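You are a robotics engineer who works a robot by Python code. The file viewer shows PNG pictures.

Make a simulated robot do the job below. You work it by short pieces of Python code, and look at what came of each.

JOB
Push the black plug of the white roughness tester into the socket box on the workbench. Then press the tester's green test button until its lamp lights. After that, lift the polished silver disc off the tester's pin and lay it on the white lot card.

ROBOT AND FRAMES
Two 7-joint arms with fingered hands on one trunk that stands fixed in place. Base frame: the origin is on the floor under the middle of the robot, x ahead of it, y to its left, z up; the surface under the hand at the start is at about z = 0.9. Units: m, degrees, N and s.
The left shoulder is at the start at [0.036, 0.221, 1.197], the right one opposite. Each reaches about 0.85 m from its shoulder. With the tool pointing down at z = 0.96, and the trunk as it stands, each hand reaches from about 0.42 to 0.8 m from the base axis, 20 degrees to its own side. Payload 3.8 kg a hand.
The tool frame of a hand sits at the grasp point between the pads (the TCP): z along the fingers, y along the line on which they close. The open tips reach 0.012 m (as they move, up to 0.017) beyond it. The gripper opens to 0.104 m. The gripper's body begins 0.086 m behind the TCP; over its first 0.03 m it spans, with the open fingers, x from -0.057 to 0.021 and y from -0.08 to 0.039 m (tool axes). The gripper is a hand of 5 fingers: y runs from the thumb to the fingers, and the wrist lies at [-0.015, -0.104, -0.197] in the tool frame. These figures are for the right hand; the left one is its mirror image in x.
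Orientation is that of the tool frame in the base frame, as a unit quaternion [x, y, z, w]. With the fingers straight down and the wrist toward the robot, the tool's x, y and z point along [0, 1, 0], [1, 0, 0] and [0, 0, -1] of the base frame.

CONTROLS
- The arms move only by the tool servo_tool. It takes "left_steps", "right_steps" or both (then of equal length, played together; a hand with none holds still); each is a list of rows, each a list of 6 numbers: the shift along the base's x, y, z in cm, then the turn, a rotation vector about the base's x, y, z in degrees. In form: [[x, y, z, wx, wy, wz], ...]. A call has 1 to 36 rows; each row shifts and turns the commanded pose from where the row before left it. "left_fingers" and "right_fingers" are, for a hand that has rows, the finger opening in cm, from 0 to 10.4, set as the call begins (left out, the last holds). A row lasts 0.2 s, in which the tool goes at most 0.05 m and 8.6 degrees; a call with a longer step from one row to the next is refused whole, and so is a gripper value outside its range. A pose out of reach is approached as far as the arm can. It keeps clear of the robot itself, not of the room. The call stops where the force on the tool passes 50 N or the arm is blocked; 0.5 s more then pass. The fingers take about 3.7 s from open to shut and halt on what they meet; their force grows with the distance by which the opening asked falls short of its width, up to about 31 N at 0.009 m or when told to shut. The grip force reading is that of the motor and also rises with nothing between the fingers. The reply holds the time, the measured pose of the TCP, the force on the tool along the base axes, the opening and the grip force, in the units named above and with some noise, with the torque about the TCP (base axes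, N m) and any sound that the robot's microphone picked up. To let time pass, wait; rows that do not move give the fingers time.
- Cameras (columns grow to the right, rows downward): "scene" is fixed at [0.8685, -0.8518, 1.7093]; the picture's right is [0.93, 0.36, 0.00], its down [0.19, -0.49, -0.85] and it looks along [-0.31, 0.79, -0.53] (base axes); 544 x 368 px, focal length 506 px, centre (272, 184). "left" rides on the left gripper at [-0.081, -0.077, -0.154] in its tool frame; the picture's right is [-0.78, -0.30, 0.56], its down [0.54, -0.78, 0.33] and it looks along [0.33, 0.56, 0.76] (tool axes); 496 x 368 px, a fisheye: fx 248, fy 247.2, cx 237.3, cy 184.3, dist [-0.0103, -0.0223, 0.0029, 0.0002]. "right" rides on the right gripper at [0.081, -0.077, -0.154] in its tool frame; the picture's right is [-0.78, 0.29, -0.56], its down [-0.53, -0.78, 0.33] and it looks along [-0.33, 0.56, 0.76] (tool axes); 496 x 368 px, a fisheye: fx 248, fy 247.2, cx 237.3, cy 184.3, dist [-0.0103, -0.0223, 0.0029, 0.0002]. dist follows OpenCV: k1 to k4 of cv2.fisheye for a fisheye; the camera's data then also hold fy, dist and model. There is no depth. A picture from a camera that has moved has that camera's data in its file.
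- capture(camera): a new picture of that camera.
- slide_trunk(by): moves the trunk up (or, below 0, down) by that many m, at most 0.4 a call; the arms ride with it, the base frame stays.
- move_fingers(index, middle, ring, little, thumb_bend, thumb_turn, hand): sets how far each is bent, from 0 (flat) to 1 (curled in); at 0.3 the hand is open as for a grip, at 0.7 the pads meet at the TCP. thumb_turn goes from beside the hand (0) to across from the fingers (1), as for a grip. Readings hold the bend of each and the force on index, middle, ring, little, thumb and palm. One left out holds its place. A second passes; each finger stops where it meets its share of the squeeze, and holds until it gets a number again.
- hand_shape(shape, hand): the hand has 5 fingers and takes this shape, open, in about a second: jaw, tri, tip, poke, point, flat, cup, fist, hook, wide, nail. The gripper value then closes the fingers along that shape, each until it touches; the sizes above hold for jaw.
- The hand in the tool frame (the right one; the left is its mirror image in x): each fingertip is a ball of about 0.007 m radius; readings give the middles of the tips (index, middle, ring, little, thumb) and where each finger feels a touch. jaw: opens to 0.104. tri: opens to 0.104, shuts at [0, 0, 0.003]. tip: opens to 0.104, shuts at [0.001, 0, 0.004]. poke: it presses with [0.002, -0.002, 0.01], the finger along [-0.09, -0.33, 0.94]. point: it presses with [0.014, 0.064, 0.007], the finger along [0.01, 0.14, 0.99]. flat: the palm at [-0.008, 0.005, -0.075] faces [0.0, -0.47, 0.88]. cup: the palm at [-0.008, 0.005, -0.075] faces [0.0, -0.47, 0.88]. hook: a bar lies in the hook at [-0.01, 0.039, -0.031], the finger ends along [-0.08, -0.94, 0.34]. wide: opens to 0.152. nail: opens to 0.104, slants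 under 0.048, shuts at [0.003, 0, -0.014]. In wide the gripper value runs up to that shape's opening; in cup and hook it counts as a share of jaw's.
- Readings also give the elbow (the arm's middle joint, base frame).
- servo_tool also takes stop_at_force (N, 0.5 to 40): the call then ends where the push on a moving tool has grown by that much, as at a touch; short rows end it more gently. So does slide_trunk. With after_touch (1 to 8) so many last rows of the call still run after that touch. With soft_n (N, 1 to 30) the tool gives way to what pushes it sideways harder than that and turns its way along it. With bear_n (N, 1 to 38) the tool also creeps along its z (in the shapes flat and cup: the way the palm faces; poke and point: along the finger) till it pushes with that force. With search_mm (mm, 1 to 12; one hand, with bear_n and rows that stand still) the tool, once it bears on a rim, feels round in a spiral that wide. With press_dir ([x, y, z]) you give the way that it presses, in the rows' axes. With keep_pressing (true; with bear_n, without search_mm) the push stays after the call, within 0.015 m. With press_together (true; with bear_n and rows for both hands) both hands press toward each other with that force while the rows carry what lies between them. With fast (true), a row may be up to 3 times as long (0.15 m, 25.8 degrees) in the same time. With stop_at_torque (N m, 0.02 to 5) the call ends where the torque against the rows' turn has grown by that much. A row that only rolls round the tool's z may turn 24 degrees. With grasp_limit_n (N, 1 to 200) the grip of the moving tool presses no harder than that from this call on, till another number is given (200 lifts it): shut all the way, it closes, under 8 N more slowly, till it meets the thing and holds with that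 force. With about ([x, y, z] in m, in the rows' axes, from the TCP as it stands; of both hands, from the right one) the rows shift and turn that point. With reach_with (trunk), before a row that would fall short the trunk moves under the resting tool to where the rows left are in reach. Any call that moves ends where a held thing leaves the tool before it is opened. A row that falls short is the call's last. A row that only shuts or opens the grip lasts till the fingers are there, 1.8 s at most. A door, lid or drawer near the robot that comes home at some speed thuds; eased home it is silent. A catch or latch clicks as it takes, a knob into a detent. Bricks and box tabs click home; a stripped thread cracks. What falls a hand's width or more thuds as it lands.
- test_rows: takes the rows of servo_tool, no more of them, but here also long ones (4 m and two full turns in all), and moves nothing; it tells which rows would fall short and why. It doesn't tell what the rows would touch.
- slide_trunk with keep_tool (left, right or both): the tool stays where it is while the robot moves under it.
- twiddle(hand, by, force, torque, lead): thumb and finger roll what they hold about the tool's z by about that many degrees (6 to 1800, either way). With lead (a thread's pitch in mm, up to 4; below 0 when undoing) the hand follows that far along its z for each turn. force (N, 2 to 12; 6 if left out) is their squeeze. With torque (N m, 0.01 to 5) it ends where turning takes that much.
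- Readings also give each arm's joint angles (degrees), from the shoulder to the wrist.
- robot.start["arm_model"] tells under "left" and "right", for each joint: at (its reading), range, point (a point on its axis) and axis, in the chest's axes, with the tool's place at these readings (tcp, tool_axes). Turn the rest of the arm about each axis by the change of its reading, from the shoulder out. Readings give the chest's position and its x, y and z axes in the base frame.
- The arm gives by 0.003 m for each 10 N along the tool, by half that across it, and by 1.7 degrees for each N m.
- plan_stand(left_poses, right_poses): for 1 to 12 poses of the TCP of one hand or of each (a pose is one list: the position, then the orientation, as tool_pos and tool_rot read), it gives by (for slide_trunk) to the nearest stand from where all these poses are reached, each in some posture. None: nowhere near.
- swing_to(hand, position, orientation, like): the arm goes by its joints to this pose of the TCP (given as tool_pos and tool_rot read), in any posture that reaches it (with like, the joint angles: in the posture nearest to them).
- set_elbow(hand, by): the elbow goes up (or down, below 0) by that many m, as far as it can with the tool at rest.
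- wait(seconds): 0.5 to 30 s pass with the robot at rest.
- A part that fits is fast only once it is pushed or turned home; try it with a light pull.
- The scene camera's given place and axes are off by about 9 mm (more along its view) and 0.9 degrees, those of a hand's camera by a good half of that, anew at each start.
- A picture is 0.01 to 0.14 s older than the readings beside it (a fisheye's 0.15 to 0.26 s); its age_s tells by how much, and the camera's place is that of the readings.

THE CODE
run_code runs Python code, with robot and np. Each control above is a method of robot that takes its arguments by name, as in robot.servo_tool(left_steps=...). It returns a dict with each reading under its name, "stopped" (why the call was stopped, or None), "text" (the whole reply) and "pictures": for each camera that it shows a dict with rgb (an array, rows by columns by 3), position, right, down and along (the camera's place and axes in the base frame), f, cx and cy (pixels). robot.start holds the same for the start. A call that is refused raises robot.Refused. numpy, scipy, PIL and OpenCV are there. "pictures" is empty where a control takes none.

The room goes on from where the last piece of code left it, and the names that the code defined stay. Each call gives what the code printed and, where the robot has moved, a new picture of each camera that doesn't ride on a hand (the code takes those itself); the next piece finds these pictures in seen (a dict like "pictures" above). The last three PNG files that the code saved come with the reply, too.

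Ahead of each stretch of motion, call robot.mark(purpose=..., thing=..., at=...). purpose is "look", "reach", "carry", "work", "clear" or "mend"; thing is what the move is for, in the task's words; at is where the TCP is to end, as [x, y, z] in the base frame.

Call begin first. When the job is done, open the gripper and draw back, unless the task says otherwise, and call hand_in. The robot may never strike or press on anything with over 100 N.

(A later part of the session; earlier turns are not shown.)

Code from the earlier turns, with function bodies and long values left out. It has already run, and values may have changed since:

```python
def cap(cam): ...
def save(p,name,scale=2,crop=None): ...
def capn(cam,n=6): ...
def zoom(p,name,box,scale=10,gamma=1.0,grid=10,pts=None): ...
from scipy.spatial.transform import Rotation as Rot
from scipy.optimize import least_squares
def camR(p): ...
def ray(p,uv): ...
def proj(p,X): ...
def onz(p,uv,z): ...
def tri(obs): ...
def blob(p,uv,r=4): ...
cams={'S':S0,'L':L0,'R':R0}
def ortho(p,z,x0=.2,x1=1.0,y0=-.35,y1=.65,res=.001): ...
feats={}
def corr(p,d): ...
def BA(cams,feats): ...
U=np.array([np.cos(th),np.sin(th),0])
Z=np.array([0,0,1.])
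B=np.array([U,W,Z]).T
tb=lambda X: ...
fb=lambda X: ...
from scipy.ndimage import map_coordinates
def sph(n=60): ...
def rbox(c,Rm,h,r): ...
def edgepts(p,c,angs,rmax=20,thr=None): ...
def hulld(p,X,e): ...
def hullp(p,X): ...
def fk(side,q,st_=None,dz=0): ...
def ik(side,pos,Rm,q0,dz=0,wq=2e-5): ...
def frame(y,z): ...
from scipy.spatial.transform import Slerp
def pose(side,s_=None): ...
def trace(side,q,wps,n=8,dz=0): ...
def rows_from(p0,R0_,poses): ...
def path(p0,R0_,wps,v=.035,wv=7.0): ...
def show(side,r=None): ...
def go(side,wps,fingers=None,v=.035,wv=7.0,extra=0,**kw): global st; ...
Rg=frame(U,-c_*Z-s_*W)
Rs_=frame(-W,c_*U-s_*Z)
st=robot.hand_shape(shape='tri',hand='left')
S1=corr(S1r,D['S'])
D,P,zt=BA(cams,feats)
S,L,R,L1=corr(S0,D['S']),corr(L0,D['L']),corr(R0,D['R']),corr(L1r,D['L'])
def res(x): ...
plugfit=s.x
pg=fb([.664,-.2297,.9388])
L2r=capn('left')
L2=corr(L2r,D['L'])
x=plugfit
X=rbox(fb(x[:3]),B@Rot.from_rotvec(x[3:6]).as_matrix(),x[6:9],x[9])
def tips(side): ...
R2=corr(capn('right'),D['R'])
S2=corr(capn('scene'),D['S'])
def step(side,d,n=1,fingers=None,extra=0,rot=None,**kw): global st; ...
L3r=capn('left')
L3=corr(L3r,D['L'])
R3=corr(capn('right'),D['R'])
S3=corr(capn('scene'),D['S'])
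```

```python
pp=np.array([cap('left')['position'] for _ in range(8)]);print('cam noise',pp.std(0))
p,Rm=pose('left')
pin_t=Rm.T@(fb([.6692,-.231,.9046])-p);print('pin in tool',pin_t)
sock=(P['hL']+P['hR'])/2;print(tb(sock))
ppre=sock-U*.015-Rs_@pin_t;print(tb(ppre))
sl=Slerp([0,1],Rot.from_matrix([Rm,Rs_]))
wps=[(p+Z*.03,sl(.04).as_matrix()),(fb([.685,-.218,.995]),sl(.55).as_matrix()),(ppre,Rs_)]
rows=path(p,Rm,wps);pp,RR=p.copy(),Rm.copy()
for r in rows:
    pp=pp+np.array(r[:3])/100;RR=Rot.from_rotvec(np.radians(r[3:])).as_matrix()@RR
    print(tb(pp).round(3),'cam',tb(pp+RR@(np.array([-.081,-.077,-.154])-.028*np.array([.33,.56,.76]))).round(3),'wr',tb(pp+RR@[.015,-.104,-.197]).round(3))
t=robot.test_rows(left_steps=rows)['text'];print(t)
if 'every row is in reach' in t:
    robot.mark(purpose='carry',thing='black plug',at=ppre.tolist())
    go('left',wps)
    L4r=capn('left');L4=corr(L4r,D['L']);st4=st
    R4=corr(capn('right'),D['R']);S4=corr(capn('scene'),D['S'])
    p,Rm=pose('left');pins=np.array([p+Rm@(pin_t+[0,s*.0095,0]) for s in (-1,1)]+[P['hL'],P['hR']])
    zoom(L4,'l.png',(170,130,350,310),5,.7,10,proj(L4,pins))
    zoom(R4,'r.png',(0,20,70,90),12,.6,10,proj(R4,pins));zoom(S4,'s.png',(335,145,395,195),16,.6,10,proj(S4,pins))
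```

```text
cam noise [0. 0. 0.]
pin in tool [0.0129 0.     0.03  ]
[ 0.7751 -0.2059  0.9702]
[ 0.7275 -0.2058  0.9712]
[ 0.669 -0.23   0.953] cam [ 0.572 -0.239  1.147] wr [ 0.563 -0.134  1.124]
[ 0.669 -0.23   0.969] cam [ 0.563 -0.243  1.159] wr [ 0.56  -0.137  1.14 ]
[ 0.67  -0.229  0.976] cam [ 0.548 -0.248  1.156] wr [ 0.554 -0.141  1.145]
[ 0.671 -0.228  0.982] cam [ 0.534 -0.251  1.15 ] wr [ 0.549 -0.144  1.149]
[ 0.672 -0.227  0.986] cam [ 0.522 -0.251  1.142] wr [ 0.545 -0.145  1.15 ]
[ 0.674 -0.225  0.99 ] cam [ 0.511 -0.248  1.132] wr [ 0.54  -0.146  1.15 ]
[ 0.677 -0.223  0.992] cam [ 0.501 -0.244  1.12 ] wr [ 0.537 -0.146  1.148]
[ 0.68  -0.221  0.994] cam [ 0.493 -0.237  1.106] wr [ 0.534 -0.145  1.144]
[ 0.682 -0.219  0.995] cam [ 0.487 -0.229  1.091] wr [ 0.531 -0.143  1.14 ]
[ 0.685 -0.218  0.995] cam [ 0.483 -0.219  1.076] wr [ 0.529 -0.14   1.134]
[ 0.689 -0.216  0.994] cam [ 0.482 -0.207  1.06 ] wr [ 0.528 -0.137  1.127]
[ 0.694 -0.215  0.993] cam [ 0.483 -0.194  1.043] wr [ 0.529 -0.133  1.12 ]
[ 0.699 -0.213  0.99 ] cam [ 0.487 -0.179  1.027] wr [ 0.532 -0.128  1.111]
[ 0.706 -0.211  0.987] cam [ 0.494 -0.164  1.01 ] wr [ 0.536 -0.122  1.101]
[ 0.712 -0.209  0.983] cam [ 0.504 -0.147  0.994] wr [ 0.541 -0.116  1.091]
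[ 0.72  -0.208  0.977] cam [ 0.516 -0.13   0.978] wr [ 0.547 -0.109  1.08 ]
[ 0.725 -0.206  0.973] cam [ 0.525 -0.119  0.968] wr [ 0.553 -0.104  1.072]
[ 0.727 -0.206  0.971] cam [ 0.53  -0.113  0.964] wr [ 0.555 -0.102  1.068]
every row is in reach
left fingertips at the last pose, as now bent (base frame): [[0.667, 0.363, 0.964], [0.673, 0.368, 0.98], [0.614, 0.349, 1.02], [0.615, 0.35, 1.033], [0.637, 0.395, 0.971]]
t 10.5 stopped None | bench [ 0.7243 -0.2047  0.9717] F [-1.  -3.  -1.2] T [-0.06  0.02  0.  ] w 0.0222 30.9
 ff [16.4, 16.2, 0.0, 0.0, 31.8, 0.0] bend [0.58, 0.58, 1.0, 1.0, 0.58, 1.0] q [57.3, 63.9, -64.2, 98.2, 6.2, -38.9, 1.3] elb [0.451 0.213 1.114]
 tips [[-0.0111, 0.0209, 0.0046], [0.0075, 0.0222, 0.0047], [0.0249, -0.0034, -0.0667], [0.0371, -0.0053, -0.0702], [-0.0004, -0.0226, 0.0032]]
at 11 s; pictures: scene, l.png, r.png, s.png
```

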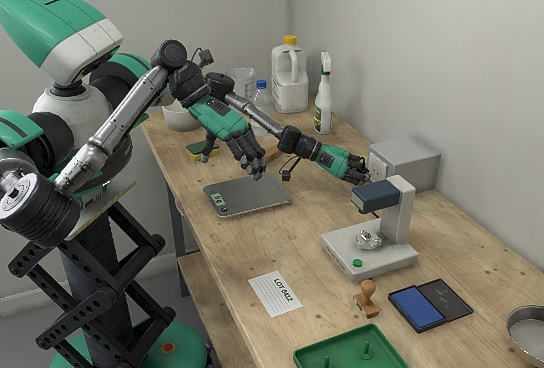

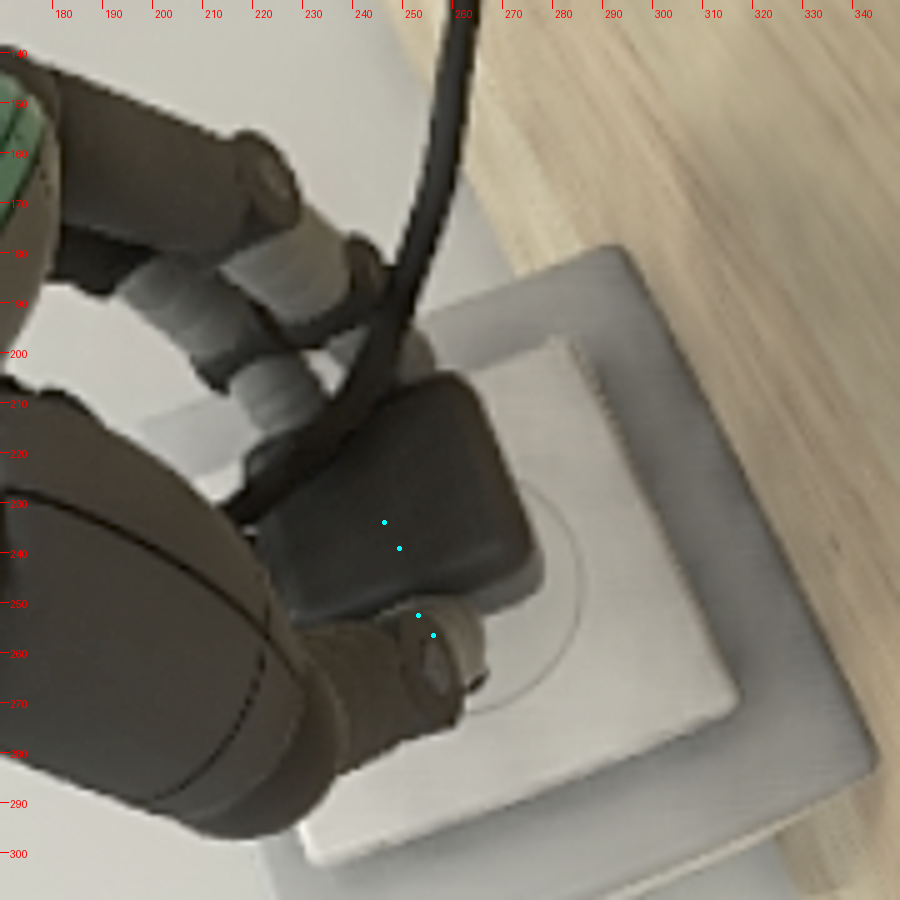

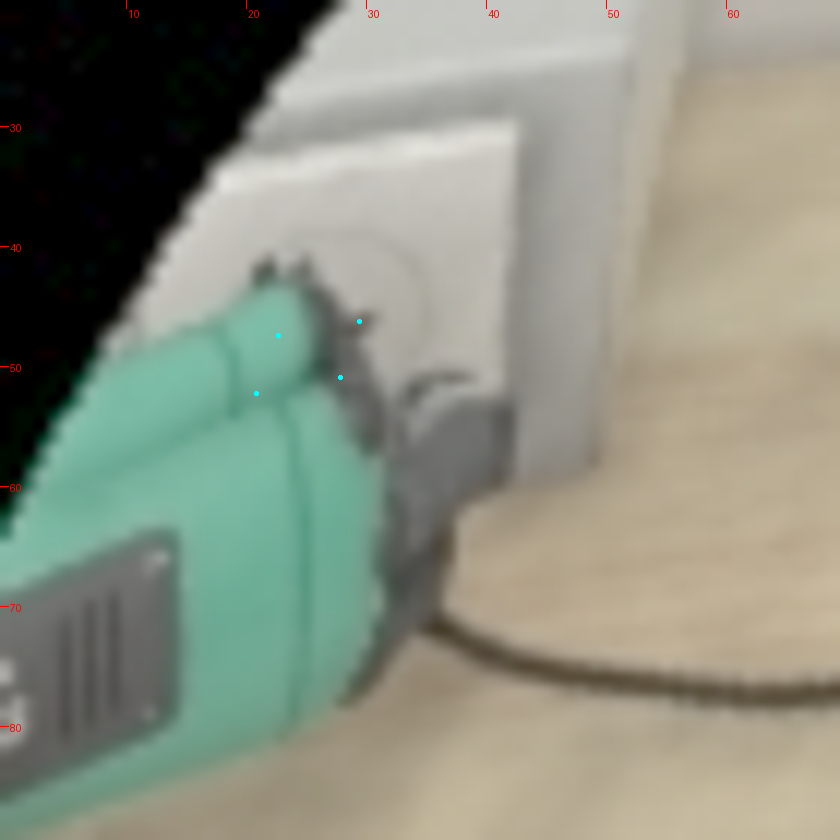

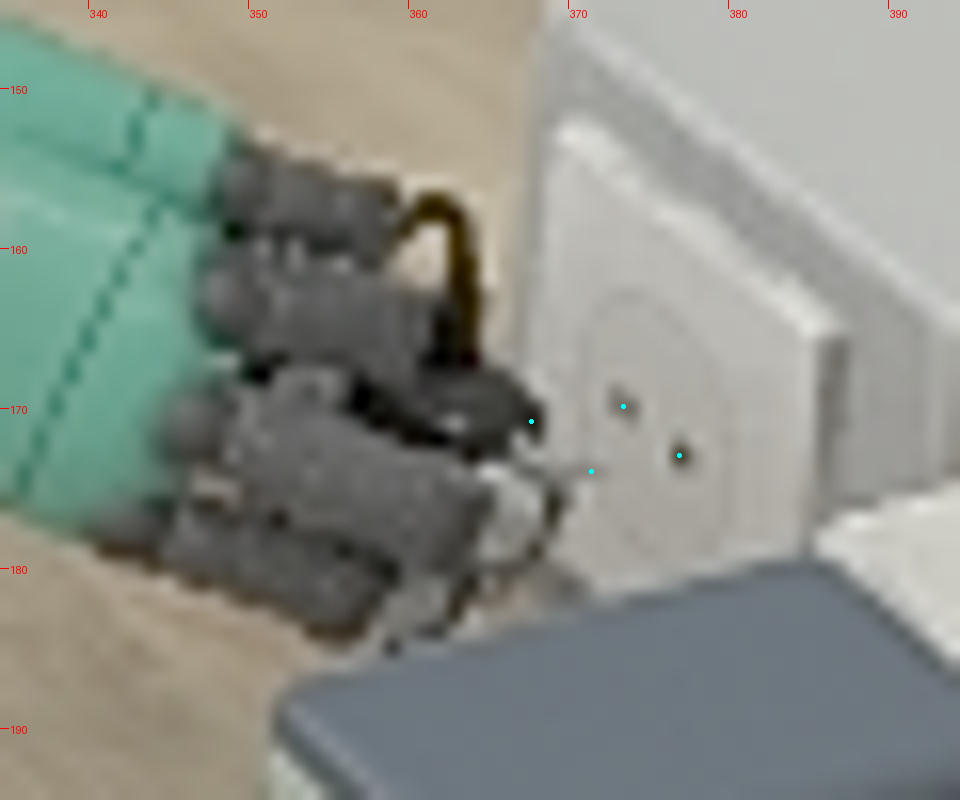

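```python
print([l for l in st['text'].split('\n') if not l.startswith('right')])
zoom(L4,'l.png',(205,190,300,280),10,.45,10)
zoom(L3,'l2.png',(205,190,300,280),10,.45,10)
zoom(L4,'l3.png',(0,0,496,368),2,.8,20)
```

```text
['clock: 10.5', 'left_tool_pos: [0.6517, 0.3765, 0.9717]', 'left_tool_rot: [0.775, 0.328, 0.497, -0.21]', 'left_ft_force: [1.5, -2.8, -1.2]', 'left_wrist_torque: [-0.06, -0.03, 0.0]', 'left_grip_width: 0.0222', 'left_grip_force: 30.9', 'left_shape: tri', 'left_bend: [0.58, 0.58, 1.0, 1.0, 0.58, 1.0]', 'left_finger forces: [16.4, 16.2, 0.0, 0.0, 31.8, 0.0]', 'left_fingertips: [[-0.0111, 0.0209, 0.0046], [0.0075, 0.0222, 0.0047], [0.0249, -0.0034, -0.0667], [0.0371, -0.0053, -0.0702], [-0.0004, -0.0226, 0.0032]]', 'left_touch: [[-0.0103, 0.0174, 0.0041], [0.0092, 0.0182, 0.0052], -, -, [-0.0001, -0.0184, 0.0031]]', 'left_joint angles: [57.3, 63.9, -64.2, 98.2, 6.2, -38.9, 1.3]', 'left_elbow: [0.162, 0.472, 1.1139]', "left joints allow a turn about the tool's z of: [200.0, -200.0]", 'trunk travel left (down, up): [-0.272, 0.184]', 'chest position: [-0.0035, -0.0002, 1.2002]', 'chest axes: [[0.9958, 0.0, -0.0912], [0.0, 1.0, 0.0], [0.0912, 0.0, 0.9958]]']
at 11 s; pictures: l.png, l2.png, l3.png
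```

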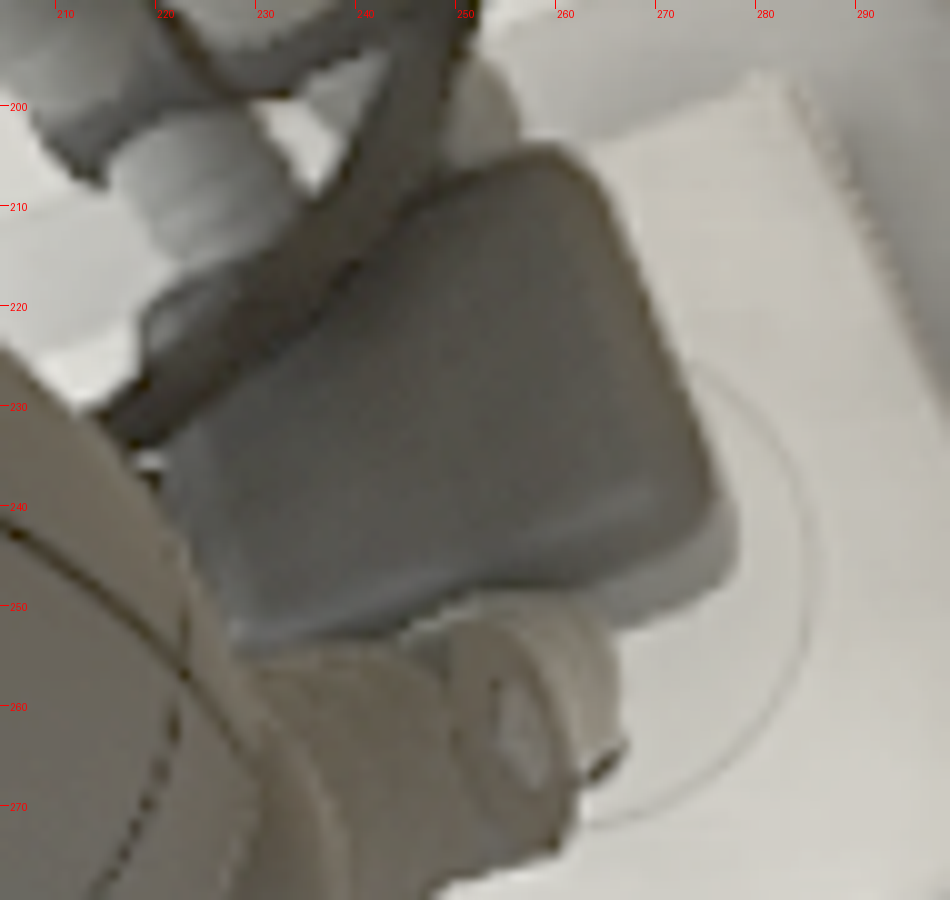

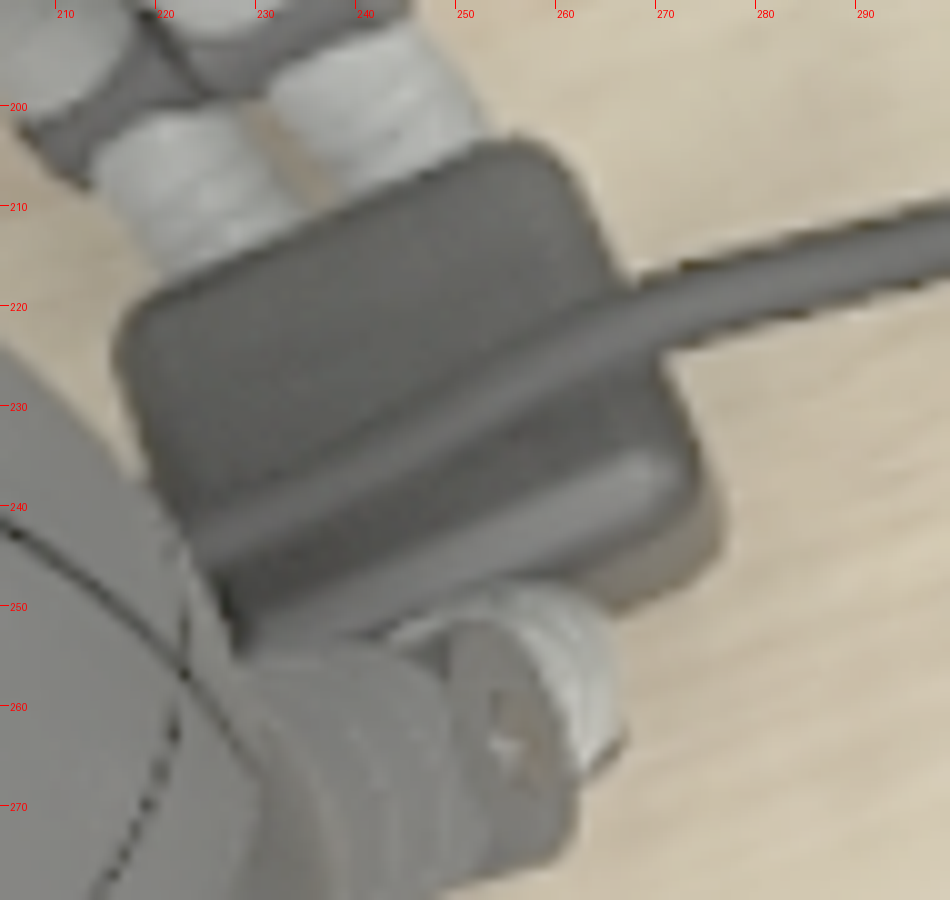

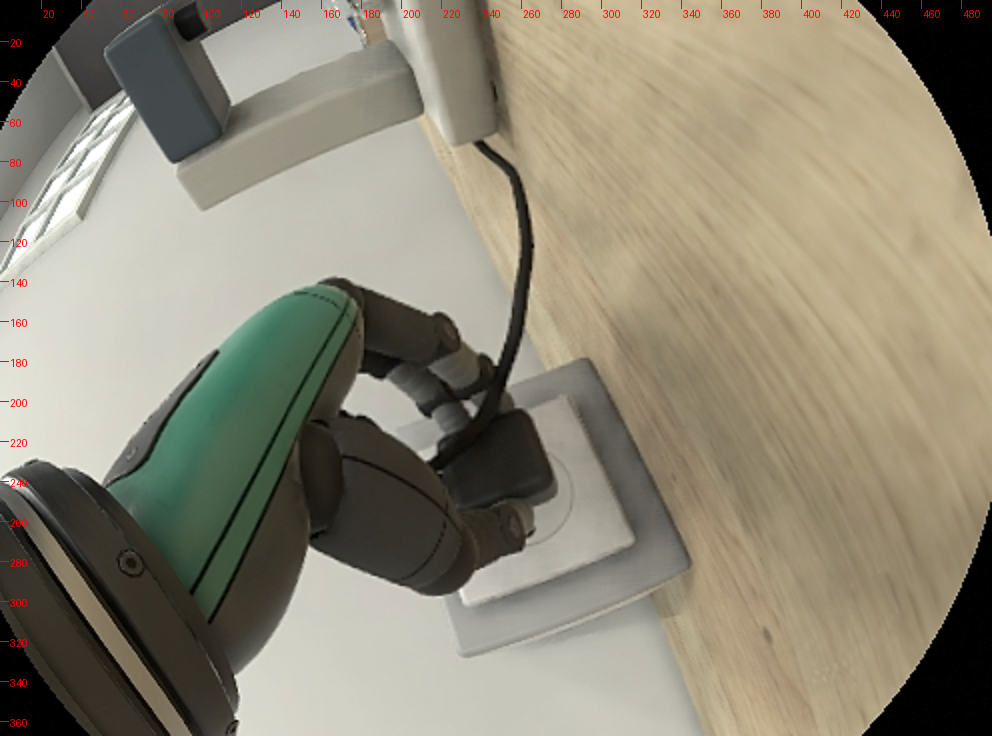

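```python
from scipy.ndimage import gaussian_filter
def refine(p,a,b,n=8,rng=2.2,sign=0):
    g=gaussian_filter(p['rgb'].astype(float).mean(2),.6);a=np.array(a,float);b=np.array(b,float)
    d=(b-a)/np.linalg.norm(b-a);nn=np.array([d[1],-d[0]]);out=[];t=np.arange(-rng,rng,.05)
    for s in np.linspace(0,1,n):
        c=a+(b-a)*s
        v=np.mean([map_coordinates(g,[c[1]+k*d[1]+t*nn[1],c[0]+k*d[0]+t*nn[0]],order=3) for k in (-1,0,1)],0)
        dv=np.gradient(v);i=np.argmax(np.abs(dv) if sign==0 else sign*dv);out.append(c+t[i]*nn)
    return np.array(out)
SP=sph(1500)
e3=np.r_[refine(L3,(221,218),(251,204.7)),refine(L3,(263,209.5),(266,215.5),3),refine(L3,(271.3,227),(276,237.5),4),refine(L3,(267.5,250.5),(273,248),3),refine(L3,(216.3,228),(219.3,237),4)]
e2=np.r_[refine(L2,(220,217),(249,204.7)),refine(L2,(260.3,209.5),(262.7,214.5),3),refine(L2,(268,226.5),(273,238),4),refine(L2,(240,261),(269,249),6),refine(L2,(214.5,227),(217,235),4)]
e4=np.r_[refine(L4,(223,217.6),(229,215),3),refine(L4,(251,206),(255,204.5),2),refine(L4,(265.7,210),(277.3,238),8),refine(L4,(268.5,252),(274.5,249),3),refine(L4,(218.6,224),(219,226),2)]
def res(x):
    h=np.r_[x[6:8],x[9]]
    return np.r_[hulld(L2,rbox(fb([x[0],x[1],.9345]),B@Rot.from_rotvec([0,0,x[2]]).as_matrix(),h,x[8]),e2),hulld(L3,rbox(fb([x[3],x[4],.9345]),B@Rot.from_rotvec([0,0,x[5]]).as_matrix(),h,x[8]),e3),(x[8]-.005)*1000,(x[9]-.012)*1000]
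s=least_squares(res,[.667,-.231,0,.668,-.231,0,.018,.019,.005,.012],x_scale=.01);print(s.x,np.degrees(s.x[[2,5]]),s.cost)
hb=np.r_[s.x[6:8],s.x[9]];rb=s.x[8]
# plug pose in camera frame at the grasp
c3=camR(L3).T@(fb([s.x[3],s.x[4],.9345])-L3['position']);Rp3=camR(L3).T@B@Rot.from_rotvec([0,0,s.x[5]]).as_matrix()
def plugfitcam(Lc,e):
    c0=Lc['position']+camR(Lc)@c3;Rp0=camR(Lc)@Rp3
    f=lambda x:(c0+fb(x[:3]),Rot.from_rotvec(fb(x[3:])).as_matrix()@Rp0)
    s=least_squares(lambda x:np.r_[hulld(Lc,rbox(*f(x),hb,rb),e)/.25,x[:3]/.0015,x[3:]/np.radians(3)],np.zeros(6)+1e-5,x_scale=.01)
    c,Rp=f(s.x);print('shift',s.x[:3],np.degrees(s.x[3:]),s.cost);print('centre',tb(c),'pins',tb(c-.03*Rp[:,2]),'axes',tb(Rp.T));return c,Rp
c4,Rp4=plugfitcam(L4,e4)
# socket plate
def onu(p,uv,u):
    d=ray(p,uv);return tb(p['position']+d*(u-p['position']@U)/(d@U))
eleft=refine(L4,(240,301.5),(311,274.5),8);ebot=refine(L4,(284,199),(315,264),8,3);eright=refine(L4,(267,203),(278,198),3);etop=refine(L4,(229,294),(231,300),2)
for n,e in dict(left=eleft,bot=ebot,right=eright,top=etop).items(): print(n,np.array([onu(L4,q,.7751) for q in e])[:,1:].round(4).tolist())
g=gaussian_filter(L4['rgb'].astype(float).mean(2),.6);circ=[]
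for q in [(276,227),(281,232),(284.5,239),(285.8,247),(284.5,256),(281,263),(276,268),(270,271),(265,272)]:
    q=np.array(q);d=q-(260,247);d=d/np.linalg.norm(d);t=np.arange(-2,2,.05);v=map_coordinates(g,[q[1]+t*d[1],q[0]+t*d[0]],order=3);circ.append(q+t[v.argmin()]*d)
C=np.array([onu(L4,q,.7751) for q in circ])[:,1:]
s=least_squares(lambda x:np.linalg.norm(C-x[:2],axis=1)-x[2],[-.206,.97,.022],x_scale=.01);print('circle',s.x,s.fun)
```

```text
[ 0.6659 -0.2289  0.0158  0.6682 -0.2296  0.0503  0.0175  0.0195  0.005   0.012 ] [0.903  2.8829] 1.4600815868564374
shift [ 0.0006  0.0005 -0.0014] [ 3.9837  2.0123 -0.6008] 4.483415500990729
centre [ 0.7274 -0.2016  0.9687] pins [ 0.7574 -0.2017  0.9678] axes [[-0.0036 -0.9999 -0.0166]
 [ 0.0296 -0.0167  0.9994]
 [-0.9996  0.0031  0.0296]]
left [[-0.1609, 0.9981], [-0.1606, 0.9882], [-0.161, 0.9784], [-0.1605, 0.9687], [-0.1607, 0.959], [-0.161, 0.9492], [-0.1606, 0.9394], [-0.1612, 0.9295]]
bot [[-0.2428, 0.9236], [-0.2311, 0.923], [-0.2199, 0.9231], [-0.2089, 0.9231], [-0.1983, 0.9228], [-0.188, 0.9226], [-0.1778, 0.9231], [-0.1678, 0.9226]]
right [[-0.2455, 0.9404], [-0.2458, 0.9341], [-0.2457, 0.9277]]
top [[-0.1705, 1.0057], [-0.1644, 1.0059]]
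circle [-0.2034  0.9638  0.0245] [-0.0005  0.0006  0.0002 -0.     -0.0001 -0.0002 -0.0002  0.0001  0.0002]
at 11 s; pictures: none, as the robot has not moved
```

```python
S4=corr(capn('scene',20),D['S'])
def zoomc(p,name,box,scale,lo,hi,grid=5,pts=None):
    q=dict(p);q['rgb']=np.clip((p['rgb'].astype(float)-lo)/(hi-lo)*255,0,255).astype(np.uint8);zoom(q,name,box,scale,1,grid,pts)
zoomc(S4,'s.png',(358,160,386,184),34,110,200,5,proj(S4,np.array([P[h]-U*t for h in ('hL','hR') for t in (0,.01,.03)])))
cams['L2']=L2r;cams['L4']=L4r
feats['hR'][0]['L2']=blob(L2,(184.6,123),5)
feats['pBR'][0]['L2']=(226.5,139);feats['pBR'][0]['L4']=(281.7,196.3)
feats['k5'][0]['L2']=blob(L2,proj(L2,P['k5'])[0],5)
feats['k7'][0]['L2']=blob(L2,proj(L2,P['k7'])[0],4)
feats['k8'][0]['L2']=blob(L2,proj(L2,P['k8'])[0],4)
feats['colTBL'][0]['L4']=(101.8,105.2)
feats['sc']=(dict(S=tuple(np.mean([feats['hL'][0]['S'],feats['hR'][0]['S']],0)),R=tuple(np.mean([feats['hL'][0]['R'],feats['hR'][0]['R']],0)),L4=tuple(proj(L4,fb([.7751,-.2036,.9641]))[0])),False,.4)
def BA2(cams,feats,verbose=True):
    names=list(feats);ck=[k for k in cams if k[0]!='S'];o=19+6*len(ck)
    x0=np.r_[np.zeros(18),.905,np.zeros(6*len(ck)),np.concatenate([tri([(cams[k],v) for k,v in feats[n][0].items()])[0] for n in names])]
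    def CC(x):
        D={'S':x[:6],'L':x[6:12],'R':x[12:18]}
        return D,{k:corr(p,D[k[0]]+(x[19+6*ck.index(k):25+6*ck.index(k)] if k in ck else 0)) for k,p in cams.items()}
    def res(x):
        D,cc=CC(x)
        r=[x[:3]/np.array([.005,.005,.008]),x[3:6]/np.radians(.55),x[6:9]/.003,x[9:12]/np.radians(.35),x[12:15]/.003,x[15:18]/np.radians(.35),x[19:o]/np.tile([.001]*3+[np.radians(.15)]*3,len(ck))]
        for i,n in enumerate(names):
            X=x[o+3*i:o+3+3*i];f,t,s=feats[n]
            for k,v in f.items(): r.append((proj(cc[k],X)[0]-v)/s)
            if t: r.append([(X[2]-x[18])/.0004])
        return np.concatenate(r)
    s=least_squares(res,x0,x_scale=0.01);x=s.x;D,cc=CC(x)
    sd=np.sqrt(np.diag(np.linalg.inv(s.jac.T@s.jac)))
    print('cost',s.cost,len(s.fun)-len(x),'zt',x[18],sd[18])
    for k in D: print(k,D[k][:3],np.degrees(D[k][3:]))
    for i,k in enumerate(ck): print(' ',k,x[19+6*i:22+6*i],np.degrees(x[22+6*i:25+6*i]).round(2))
    P={}
    for i,n in enumerate(names):
        X=x[o+3*i:o+3+3*i];P[n]=X
        if verbose: print(n,tb(X),{k:np.round(proj(cc[k],X)[0]-v,1).tolist() for k,v in feats[n][0].items()})
    return D,P,x[18],cc
D2,P2,zt2,cc=BA2(cams,feats)
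```

```text
cost 25.97228174652954 104 zt 0.9008946028049509 0.0019582736743022464
S [ 0.0045 -0.0011  0.0027] [-0.5069 -0.2867 -0.1484]
L [-0.0036 -0.0009  0.0009] [ 0.01   -0.2422  0.6659]
R [-0.0019  0.0045  0.0021] [ 0.0866 -0.3191 -0.2894]
  L [-0.      0.0002 -0.0005] [0.04 0.07 0.04]
  R [-0.0002  0.0005  0.0002] [ 0.02 -0.06 -0.05]
  L1 [-0.0004  0.0005  0.0003] [-0.08 -0.05  0.09]
  L2 [ 0.0005 -0.0008  0.0003] [ 0.05 -0.    0.01]
  L4 [-0.0005  0.0001 -0.    ] [-0.   -0.07 -0.02]
k0 [ 0.3832 -0.3678  0.9008] {'S': [-0.2, -0.1], 'R': [0.0, -0.2], 'L': [0.1, -0.1]}
k1 [ 0.3236 -0.3715  0.9008] {'S': [-0.1, -0.1], 'R': [0.0, -0.0], 'L': [-0.0, -0.0]}
k2 [ 0.3972 -0.5678  0.9009] {'S': [0.1, -0.1], 'R': [0.0, 0.0], 'L': [0.1, 0.0]}
k3 [ 0.4696 -0.6007  0.9008] {'S': [0.0, -0.1], 'R': [0.1, -0.0], 'L': [0.1, -0.0]}
k4 [ 0.2837 -0.4792  0.9008] {'S': [0.2, -0.1], 'R': [-0.0, 0.1], 'L': [0.2, -0.1]}
k5 [ 0.7379 -0.3735  0.9009] {'R': [0.0, 0.1], 'L': [-0.2, -0.1], 'L1': [0.0, 0.1], 'L2': [-0.0, 0.0]}
c0 [ 0.3015 -0.4043  0.9009] {'S': [-0.2, 0.1], 'R': [-0.0, -0.2], 'L': [0.1, 0.0]}
c1 [ 0.3779 -0.4023  0.901 ] {'S': [-0.0, 0.4], 'R': [0.1, -0.2], 'L': [-0.0, 0.4]}
c2 [ 0.3803 -0.5289  0.901 ] {'S': [0.4, 0.2], 'R': [-0.1, 0.3], 'L': [0.0, 0.3]}
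c3 [ 0.3057 -0.5311  0.9011] {'S': [-0.4, 0.5], 'R': [-0.2, -0.3], 'L': [-0.3, 0.3]}
btn [ 0.5352 -0.4944  0.9439] {'S': [-0.1, 0.0], 'L': [-0.2, -0.0], 'R': [0.1, 0.1]}
dTL [ 0.5562 -0.415   1.0836] {'S': [0.0, -0.4], 'R': [0.4, 0.1], 'L': [-0.0, 0.5]}
dTR [ 0.5563 -0.4622  1.0828] {'S': [0.2, 0.4], 'R': [-0.7, 0.0], 'L': [0.1, -0.8]}
dBR [ 0.5571 -0.4621  1.0587] {'S': [-0.3, 0.3], 'R': [-0.2, 0.0], 'L': [-0.3, -0.3]}
dBL [ 0.5564 -0.4148  1.0598] {'S': [-0.0, -0.3], 'R': [0.3, 0.2], 'L': [-0.1, 0.3]}
bFL [ 0.5139 -0.3608  0.9338] {'S': [-0.0, -0.3], 'L': [-0.3, 0.2], 'R': [0.4, 0.3]}
bFR [ 0.5139 -0.5157  0.934 ] {'S': [0.4, -0.2], 'L': [-0.1, -0.2], 'R': [-0.1, 0.5]}
hL [ 0.7767 -0.1951  0.9653] {'S': [-0.0, 0.1], 'R': [-0.0, -0.1]}
hR [ 0.7757 -0.2143  0.9659] {'S': [-0.0, 0.0], 'R': [-0.1, -0.1], 'L1': [-0.1, 0.1], 'L2': [0.1, -0.1]}
stamp [ 0.5009 -0.5879  0.963 ] {'S': [0.3, -0.2], 'L': [0.1, 0.1], 'R': [0.0, 0.2]}
pTR [ 0.7765 -0.2466  1.0065] {'S': [0.0, 0.3], 'R': [-0.3, 0.2], 'L': [-0.0, -0.5], 'L1': [-0.1, -0.1]}
pBR [ 0.7769 -0.2465  0.9244] {'R': [-0.2, 0.2], 'L': [1.2, 0.6], 'L1': [0.3, -0.7], 'L2': [-0.2, 0.0], 'L4': [-0.0, 0.2]}
k7 [ 0.8224 -0.6089  0.9009] {'R': [0.1, -0.0], 'L1': [0.0, 0.1], 'L2': [-0.1, -0.0]}
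k8 [ 0.8944 -0.6453  0.9009] {'R': [0.1, -0.1], 'L1': [-0.0, 0.1], 'L2': [-0.0, 0.0]}
colTBL [ 0.6877 -0.4075  1.0884] {'S': [0.4, 0.5], 'L': [-0.2, 0.0], 'R': [0.5, 0.3], 'L1': [-0.4, 0.4], 'L4': [-0.9, 0.2]}
lugB [ 0.6162 -0.4562  0.9553] {'R': [-0.1, 0.1], 'L1': [0.0, -0.1]}
lugL [ 0.6013 -0.4139  0.9546] {'R': [0.1, -0.1], 'L1': [-0.0, 0.1]}
lugF [ 0.5726 -0.4458  0.9576] {'R': [-0.0, 0.1], 'L1': [0.0, -0.0]}
sc [ 0.7773 -0.2038  0.9649] {'S': [0.1, 0.0], 'R': [-0.3, -0.1], 'L4': [-0.0, -0.1]}
at 11 s; pictures: s.png
```

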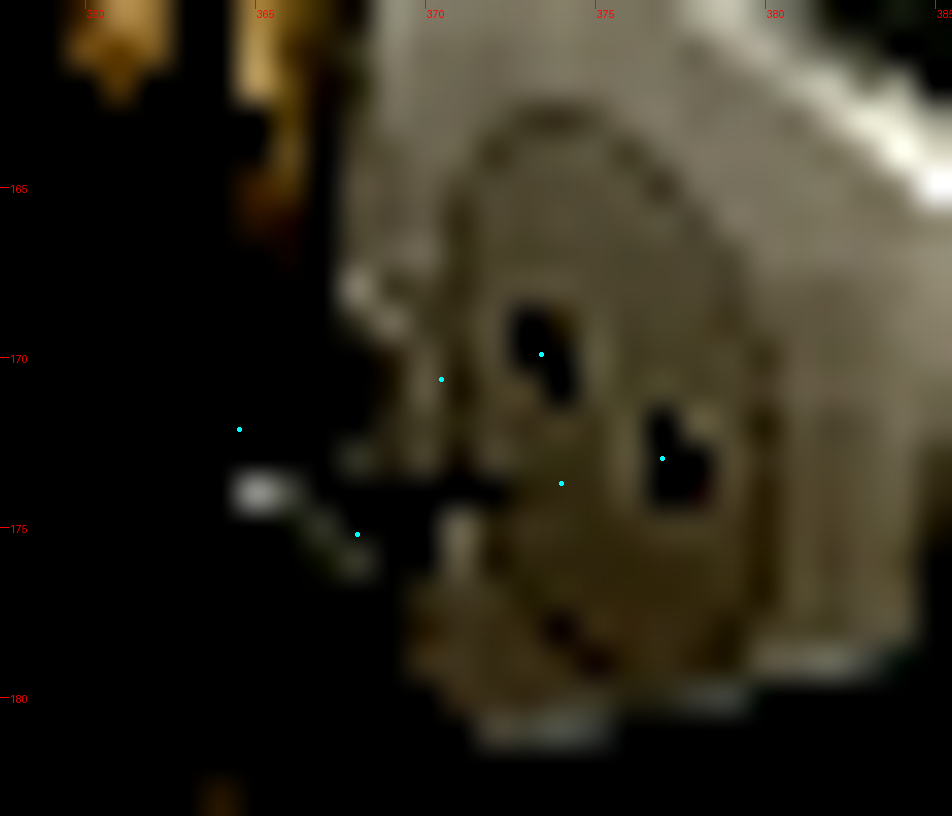

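```python
D,P,zt=D2,P2,zt2
S,R=cc['S'],cc['R'];L2,L3,L4=corr(L2r,D['L']),corr(L3r,D['L']),corr(L4r,D['L'])
zc=zt+.030
def res(x):
    h=np.r_[x[6:8],x[9]]
    return np.r_[hulld(L2,rbox(fb([x[0],x[1],zc]),B@Rot.from_rotvec([0,0,x[2]]).as_matrix(),h,x[8]),e2),hulld(L3,rbox(fb([x[3],x[4],zc]),B@Rot.from_rotvec([0,0,x[5]]).as_matrix(),h,x[8]),e3),(x[8]-.005)*1000,(x[9]-.012)*1000]
s=least_squares(res,[.667,-.231,0,.668,-.231,0,.018,.019,.005,.012],x_scale=.01);print(s.x,np.degrees(s.x[[2,5]]),s.cost)
hb=np.r_[s.x[6:8],s.x[9]];rb=s.x[8]
c3=camR(L3).T@(fb([s.x[3],s.x[4],zc])-L3['position']);Rp3=camR(L3).T@B@Rot.from_rotvec([0,0,s.x[5]]).as_matrix()
c4,Rp4=plugfitcam(L4,e4)
for uv in [(343,204.3),(349,203)]: print(tb(onz(S,uv,zt)))
for n,e in dict(left=eleft,bot=ebot,right=eright,top=etop).items(): print(n,np.array([onu(L4,q,.7765) for q in e])[:,1:].round(4).tolist())
C=np.array([onu(L4,q,.7765) for q in circ])[:,1:]
s=least_squares(lambda x:np.linalg.norm(C-x[:2],axis=1)-x[2],[-.206,.97,.022],x_scale=.01);print('circle',s.x)
print('pin in scene',proj(S,c4-.03*Rp4[:,2]+.0095*Rp4[:,0]))
print(tb(pose('left')[1].T))
```

```text
[ 0.6666 -0.2287  0.0156  0.6689 -0.2294  0.0502  0.0177  0.0196  0.005   0.012 ] [0.8963 2.8759] 1.4578850886733157
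shift [ 0.0006  0.0005 -0.0014] [ 3.9861  2.0473 -0.5745] 4.543390862491385
centre [ 0.731  -0.2023  0.9689] pins [ 0.761  -0.2024  0.968 ] axes [[-0.0031 -0.9999 -0.0167]
 [ 0.0302 -0.0168  0.9994]
 [-0.9995  0.0026  0.0302]]
[ 0.6597 -0.2308  0.9009]
[ 0.6784 -0.2322  0.9009]
left [[-0.1607, 0.9982], [-0.1604, 0.9883], [-0.1608, 0.9785], [-0.1603, 0.9688], [-0.1605, 0.9591], [-0.1608, 0.9494], [-0.1604, 0.9396], [-0.161, 0.9297]]
bot [[-0.2423, 0.9238], [-0.2307, 0.9232], [-0.2194, 0.9233], [-0.2086, 0.9233], [-0.198, 0.923], [-0.1877, 0.9228], [-0.1775, 0.9234], [-0.1676, 0.9229]]
right [[-0.245, 0.9406], [-0.2453, 0.9343], [-0.2452, 0.928]]
top [[-0.1703, 1.0057], [-0.1642, 1.0059]]
circle [-0.203   0.9639  0.0244]
pin in scene [[372.173  173.0754]]
[[ 0.4174  0.0009  0.9087]
 [ 0.001  -1.      0.0005]
 [ 0.9087  0.0007 -0.4174]]
at 11 s; pictures: none, as the robot has not moved
```

```python
robot.mark(purpose='work',thing='black plug into the socket box',at=fb([.758,-.2052,.969]).tolist())
rows=[np.r_[fb([.004,-.0002,-.0009])*100,fb([-.3,0,0])].tolist()]*3+[np.r_[fb([.002,0,0])*100,0,0,0].tolist()]*6
st=robot.servo_tool(left_steps=rows,stop_at_force=5);show('left')
print([l for l in st['text'].split('\n') if not l.startswith('right')])
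L5r=capn('left');L5=corr(L5r,D['L']);S5=corr(capn('scene',12),D['S'])
zoom(L5,'l.png',(205,190,300,280),10,.45,10);zoom(S5,'s.png',(335,145,395,195),16,.8,10)
```

```text
t 13.1 stopped stopped in row 9 (left hand): the force on the tool changed by as much as was asked; the commanded pose now lies on the row's line, as far along as the tool got | bench [ 0.744  -0.2067  0.9696] F [-2.1 -1.  -1.8] T [ 0.01 -0.02 -0.01] w 0.0222 30.9
 ff [16.8, 16.4, 0.0, 0.0, 32.4, 0.1] bend [0.58, 0.58, 1.0, 1.0, 0.58, 1.0] q [59.6, 62.9, -66.2, 93.4, 6.4, -34.9, 2.2] elb [0.46  0.204 1.115]
 tips [[-0.0111, 0.0209, 0.0046], [0.0075, 0.0222, 0.0047], [0.0249, -0.0034, -0.0667], [0.0371, -0.0053, -0.0702], [-0.0007, -0.0232, 0.0025]]
['clock: 13.1', 'left_tool_pos: [0.6669, 0.3893, 0.9696]', 'left_tool_rot: [0.774, 0.333, 0.499, -0.2]', 'left_ft_force: [-0.7, -2.2, -1.8]', 'left_wrist_torque: [0.02, -0.01, -0.01]', 'left_grip_width: 0.0222', 'left_grip_force: 30.9', 'left_shape: tri', 'left_bend: [0.58, 0.58, 1.0, 1.0, 0.58, 1.0]', 'left_finger forces: [16.8, 16.4, 0.0, 0.0, 32.4, 0.1]', 'left_fingertips: [[-0.0111, 0.0209, 0.0046], [0.0075, 0.0222, 0.0047], [0.0249, -0.0034, -0.0667], [0.0371, -0.0053, -0.0702], [-0.0007, -0.0232, 0.0025]]', 'left_touch: [[-0.0111, 0.0176, 0.0043], [0.0091, 0.0175, 0.0054], -, -, [-0.0004, -0.0185, 0.0027]]', 'left_joint angles: [59.6, 62.9, -66.2, 93.4, 6.4, -34.9, 2.2]', 'left_elbow: [0.1741, 0.472, 1.1149]', "left joints allow a turn about the tool's z of: [200.0, -200.0]", 'trunk travel left (down, up): [-0.271, 0.185]', 'chest position: [-0.0026, 0.0, 1.1996]', 'chest axes: [[0.9958, 0.0001, -0.0915], [-0.0001, 1.0, 0.0004], [0.0915, -0.0004, 0.9958]]', "stopped in row 9 (left hand): the force on the tool changed by as much as was asked; the commanded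 pose now lies on the row's line, as far along as the tool got"]
at 13 s; pictures: scene, l.png, s.png
```

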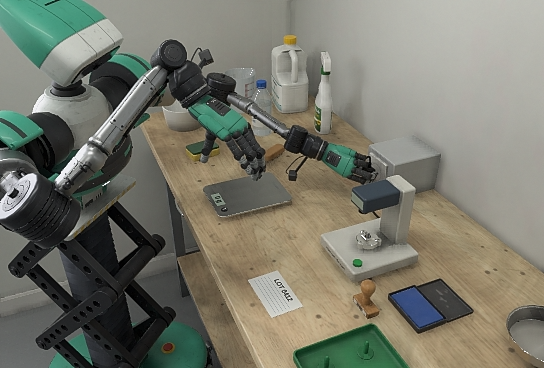

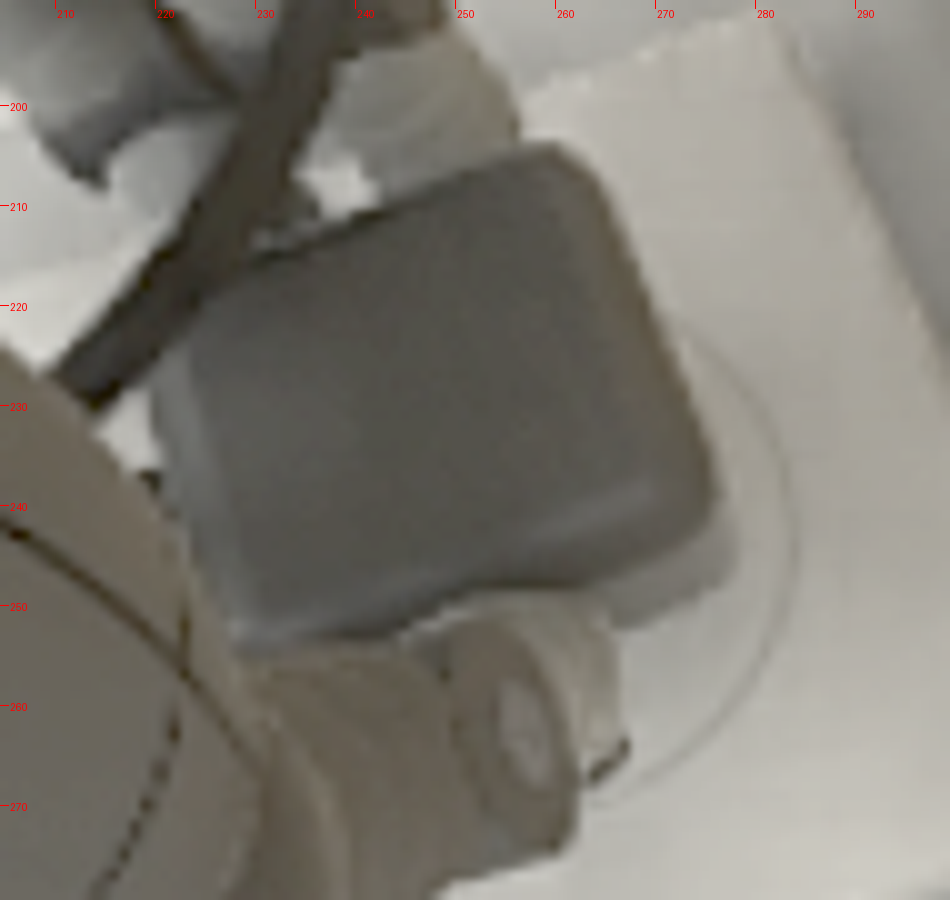

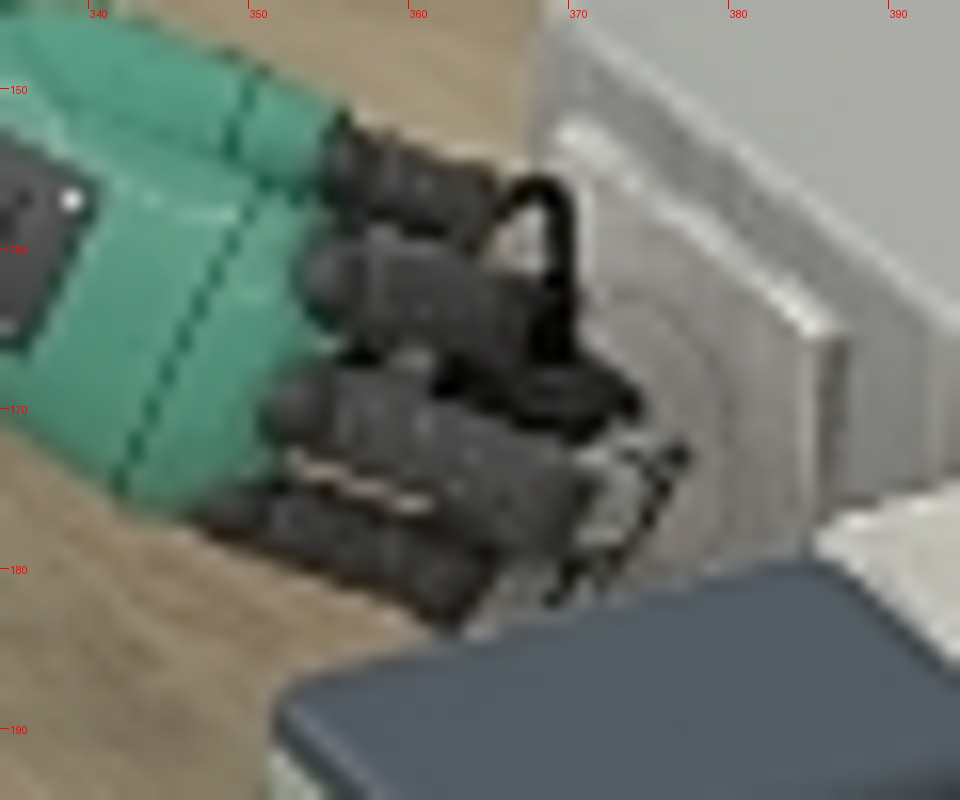

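```python
st=robot.servo_tool(left_steps=[[0]*6]*5,bear_n=28,search_mm=3,press_dir=U.tolist());show('left')
print([l for l in st['text'].split('\n') if not l.startswith('right')])
L6r=capn('left');L6=corr(L6r,D['L']);S6=corr(capn('scene',12),D['S'])
zoom(L6,'l.png',(195,170,320,310),7,.45,10);zoom(S6,'s.png',(335,145,395,195),16,.8,10)
```

```text
t 20.5 stopped stopped in row 5 (left hand): it sank and bears again, or is held from two sides; the commanded pose is now the measured one | bench [ 0.7596 -0.2076  0.9678] F [-7.3  1.2  0.8] T [ 0.03 -0.06  0.09] w 0.0227 30.9
 ff [17.7, 16.8, 0.1, 0.0, 35.0, 0.1] bend [0.59, 0.61, 1.0, 1.0, 0.57, 0.99] q [62.4, 60.7, -67.8, 89.3, 11.2, -35.1, -5.4] elb [0.458 0.193 1.116]
 tips [[-0.0102, 0.0207, 0.0043], [0.0092, 0.0205, 0.0041], [0.0249, -0.0034, -0.0667], [0.0371, -0.0053, -0.0702], [-0.0029, -0.0246, 0.003]]
['clock: 20.5', 'left_tool_pos: [0.6784, 0.3998, 0.9678]', 'left_tool_rot: [0.779, 0.313, 0.492, -0.23]', 'left_ft_force: [-5.9, -4.4, 0.8]', 'left_mean force: [-7.86, -9.08, -1.66]', 'left_wrist_torque: [0.06, -0.02, 0.09]', 'left_grip_width: 0.0227', 'left_grip_force: 30.9', 'left_shape: tri', 'left_bend: [0.59, 0.61, 1.0, 1.0, 0.57, 0.99]', 'left_finger forces: [17.7, 16.8, 0.1, 0.0, 35.0, 0.1]', 'left_fingertips: [[-0.0102, 0.0207, 0.0043], [0.0092, 0.0205, 0.0041], [0.0249, -0.0034, -0.0667], [0.0371, -0.0053, -0.0702], [-0.0029, -0.0246, 0.003]]', 'left_touch: [[-0.0105, 0.0176, 0.004], [0.009, 0.0155, 0.0041], -, -, [-0.0034, -0.0197, 0.0031]]', 'left_joint angles: [62.4, 60.7, -67.8, 89.3, 11.2, -35.1, -5.4]', 'left_elbow: [0.1808, 0.4627, 1.1161]', "left joints allow a turn about the tool's z of: [180.0, -190.0]", 'the left tool went since the first touch: [0.0106, 0.0085, -0.0019]', 'trunk travel left (down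, up): [-0.271, 0.185]', 'chest position: [-0.0037, 0.0001, 1.1998]', 'chest axes: [[0.9959, 0.0004, -0.0908], [-0.0005, 1.0, -0.0001], [0.0908, 0.0002, 0.9959]]', 'heard: snap', 'stopped in row 5 (left hand): it sank and bears again, or is held from two sides; the commanded pose is now the measured one']
at 21 s; pictures: scene, l.png, s.png
```

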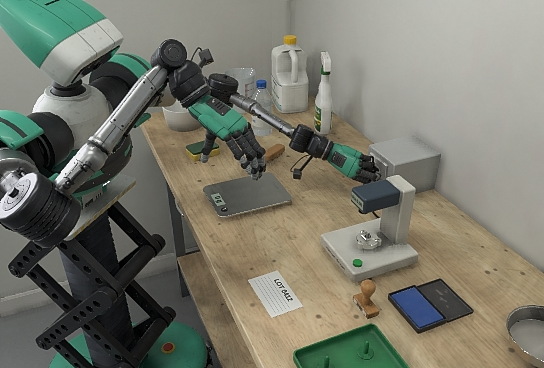

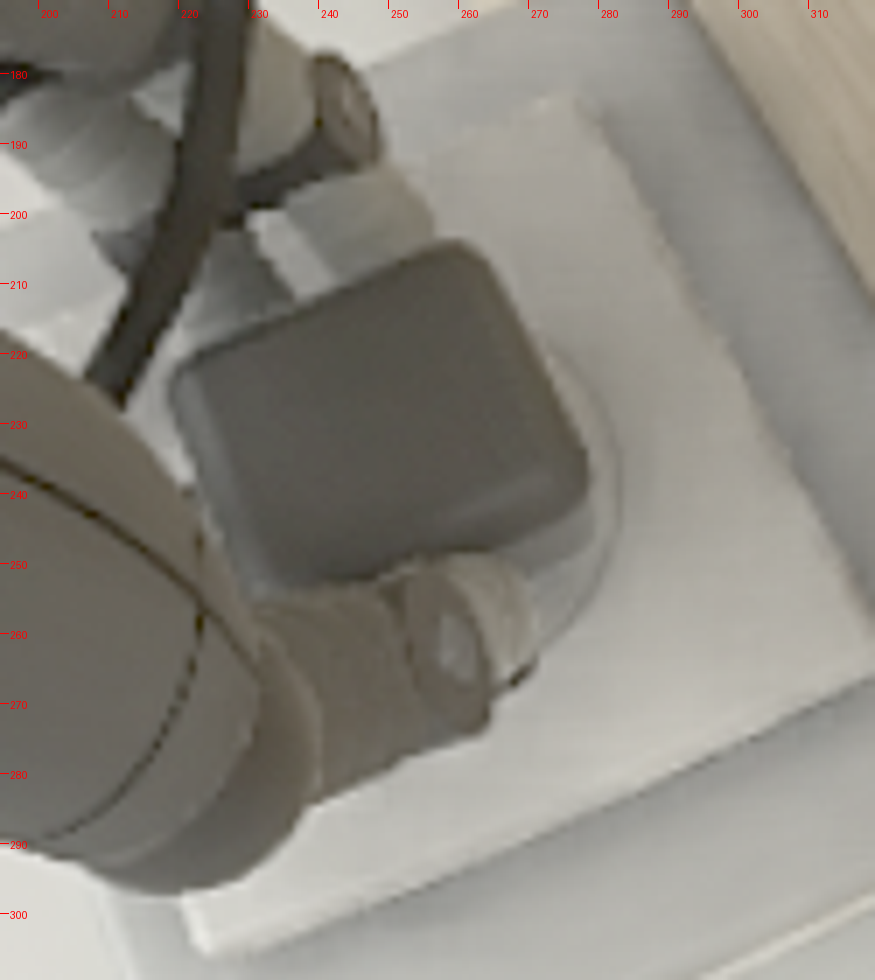

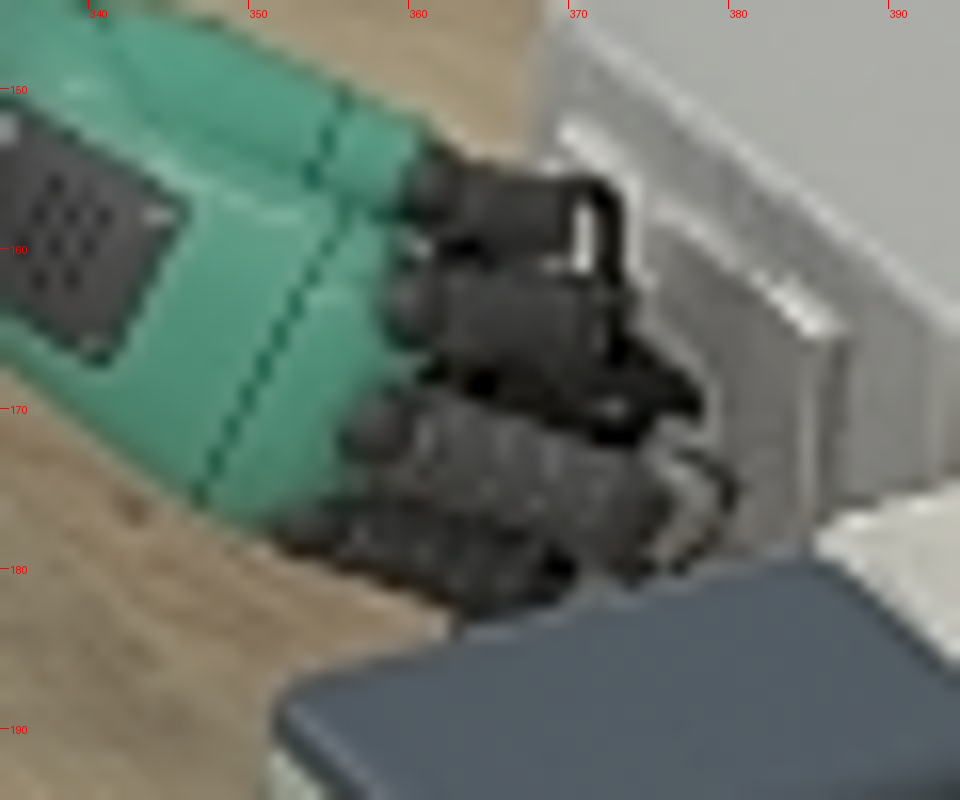

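```python
robot.mark(purpose='work',thing='black plug (light pull to check)',at=fb([.757,-.2076,.968]).tolist())
step('left',[-.0036,0,0],2,extra=2)
print([l for l in st['text'].split('\n') if 'mean' in l or 'heard' in l],tb(st['left_mean force']))
L7r=capn('left');L7=corr(L7r,D['L'])
zoom(L7,'l.png',(195,170,320,310),7,.45,10,hullp(L7,rbox(fb([.7645,-.2038,.9645]),B,[.012,.0177,.0196],.005))[::3])
```

```text
t 21.4 stopped None | bench [ 0.7592 -0.2076  0.9676] F [-1.4  1.2  1.2] T [-0.05 -0.05  0.06] w 0.0226 30.9
 ff [17.4, 16.7, 0.0, 0.0, 34.6, 0.0] bend [0.59, 0.61, 1.0, 1.0, 0.57, 1.0] q [62.2, 60.7, -67.6, 89.4, 10.8, -35.3, -5.1] elb [0.458 0.193 1.116]
 tips [[-0.0102, 0.0207, 0.0043], [0.0092, 0.0205, 0.0041], [0.0249, -0.0034, -0.0667], [0.0371, -0.0053, -0.0702], [-0.0029, -0.0246, 0.003]]
['left_mean force: [-1.35, -0.82, 1.41]', 'right_mean force: [0.29, -0.01, -0.12]'] [-1.529   0.3962  1.41  ]
at 21 s; pictures: scene, l.png
```

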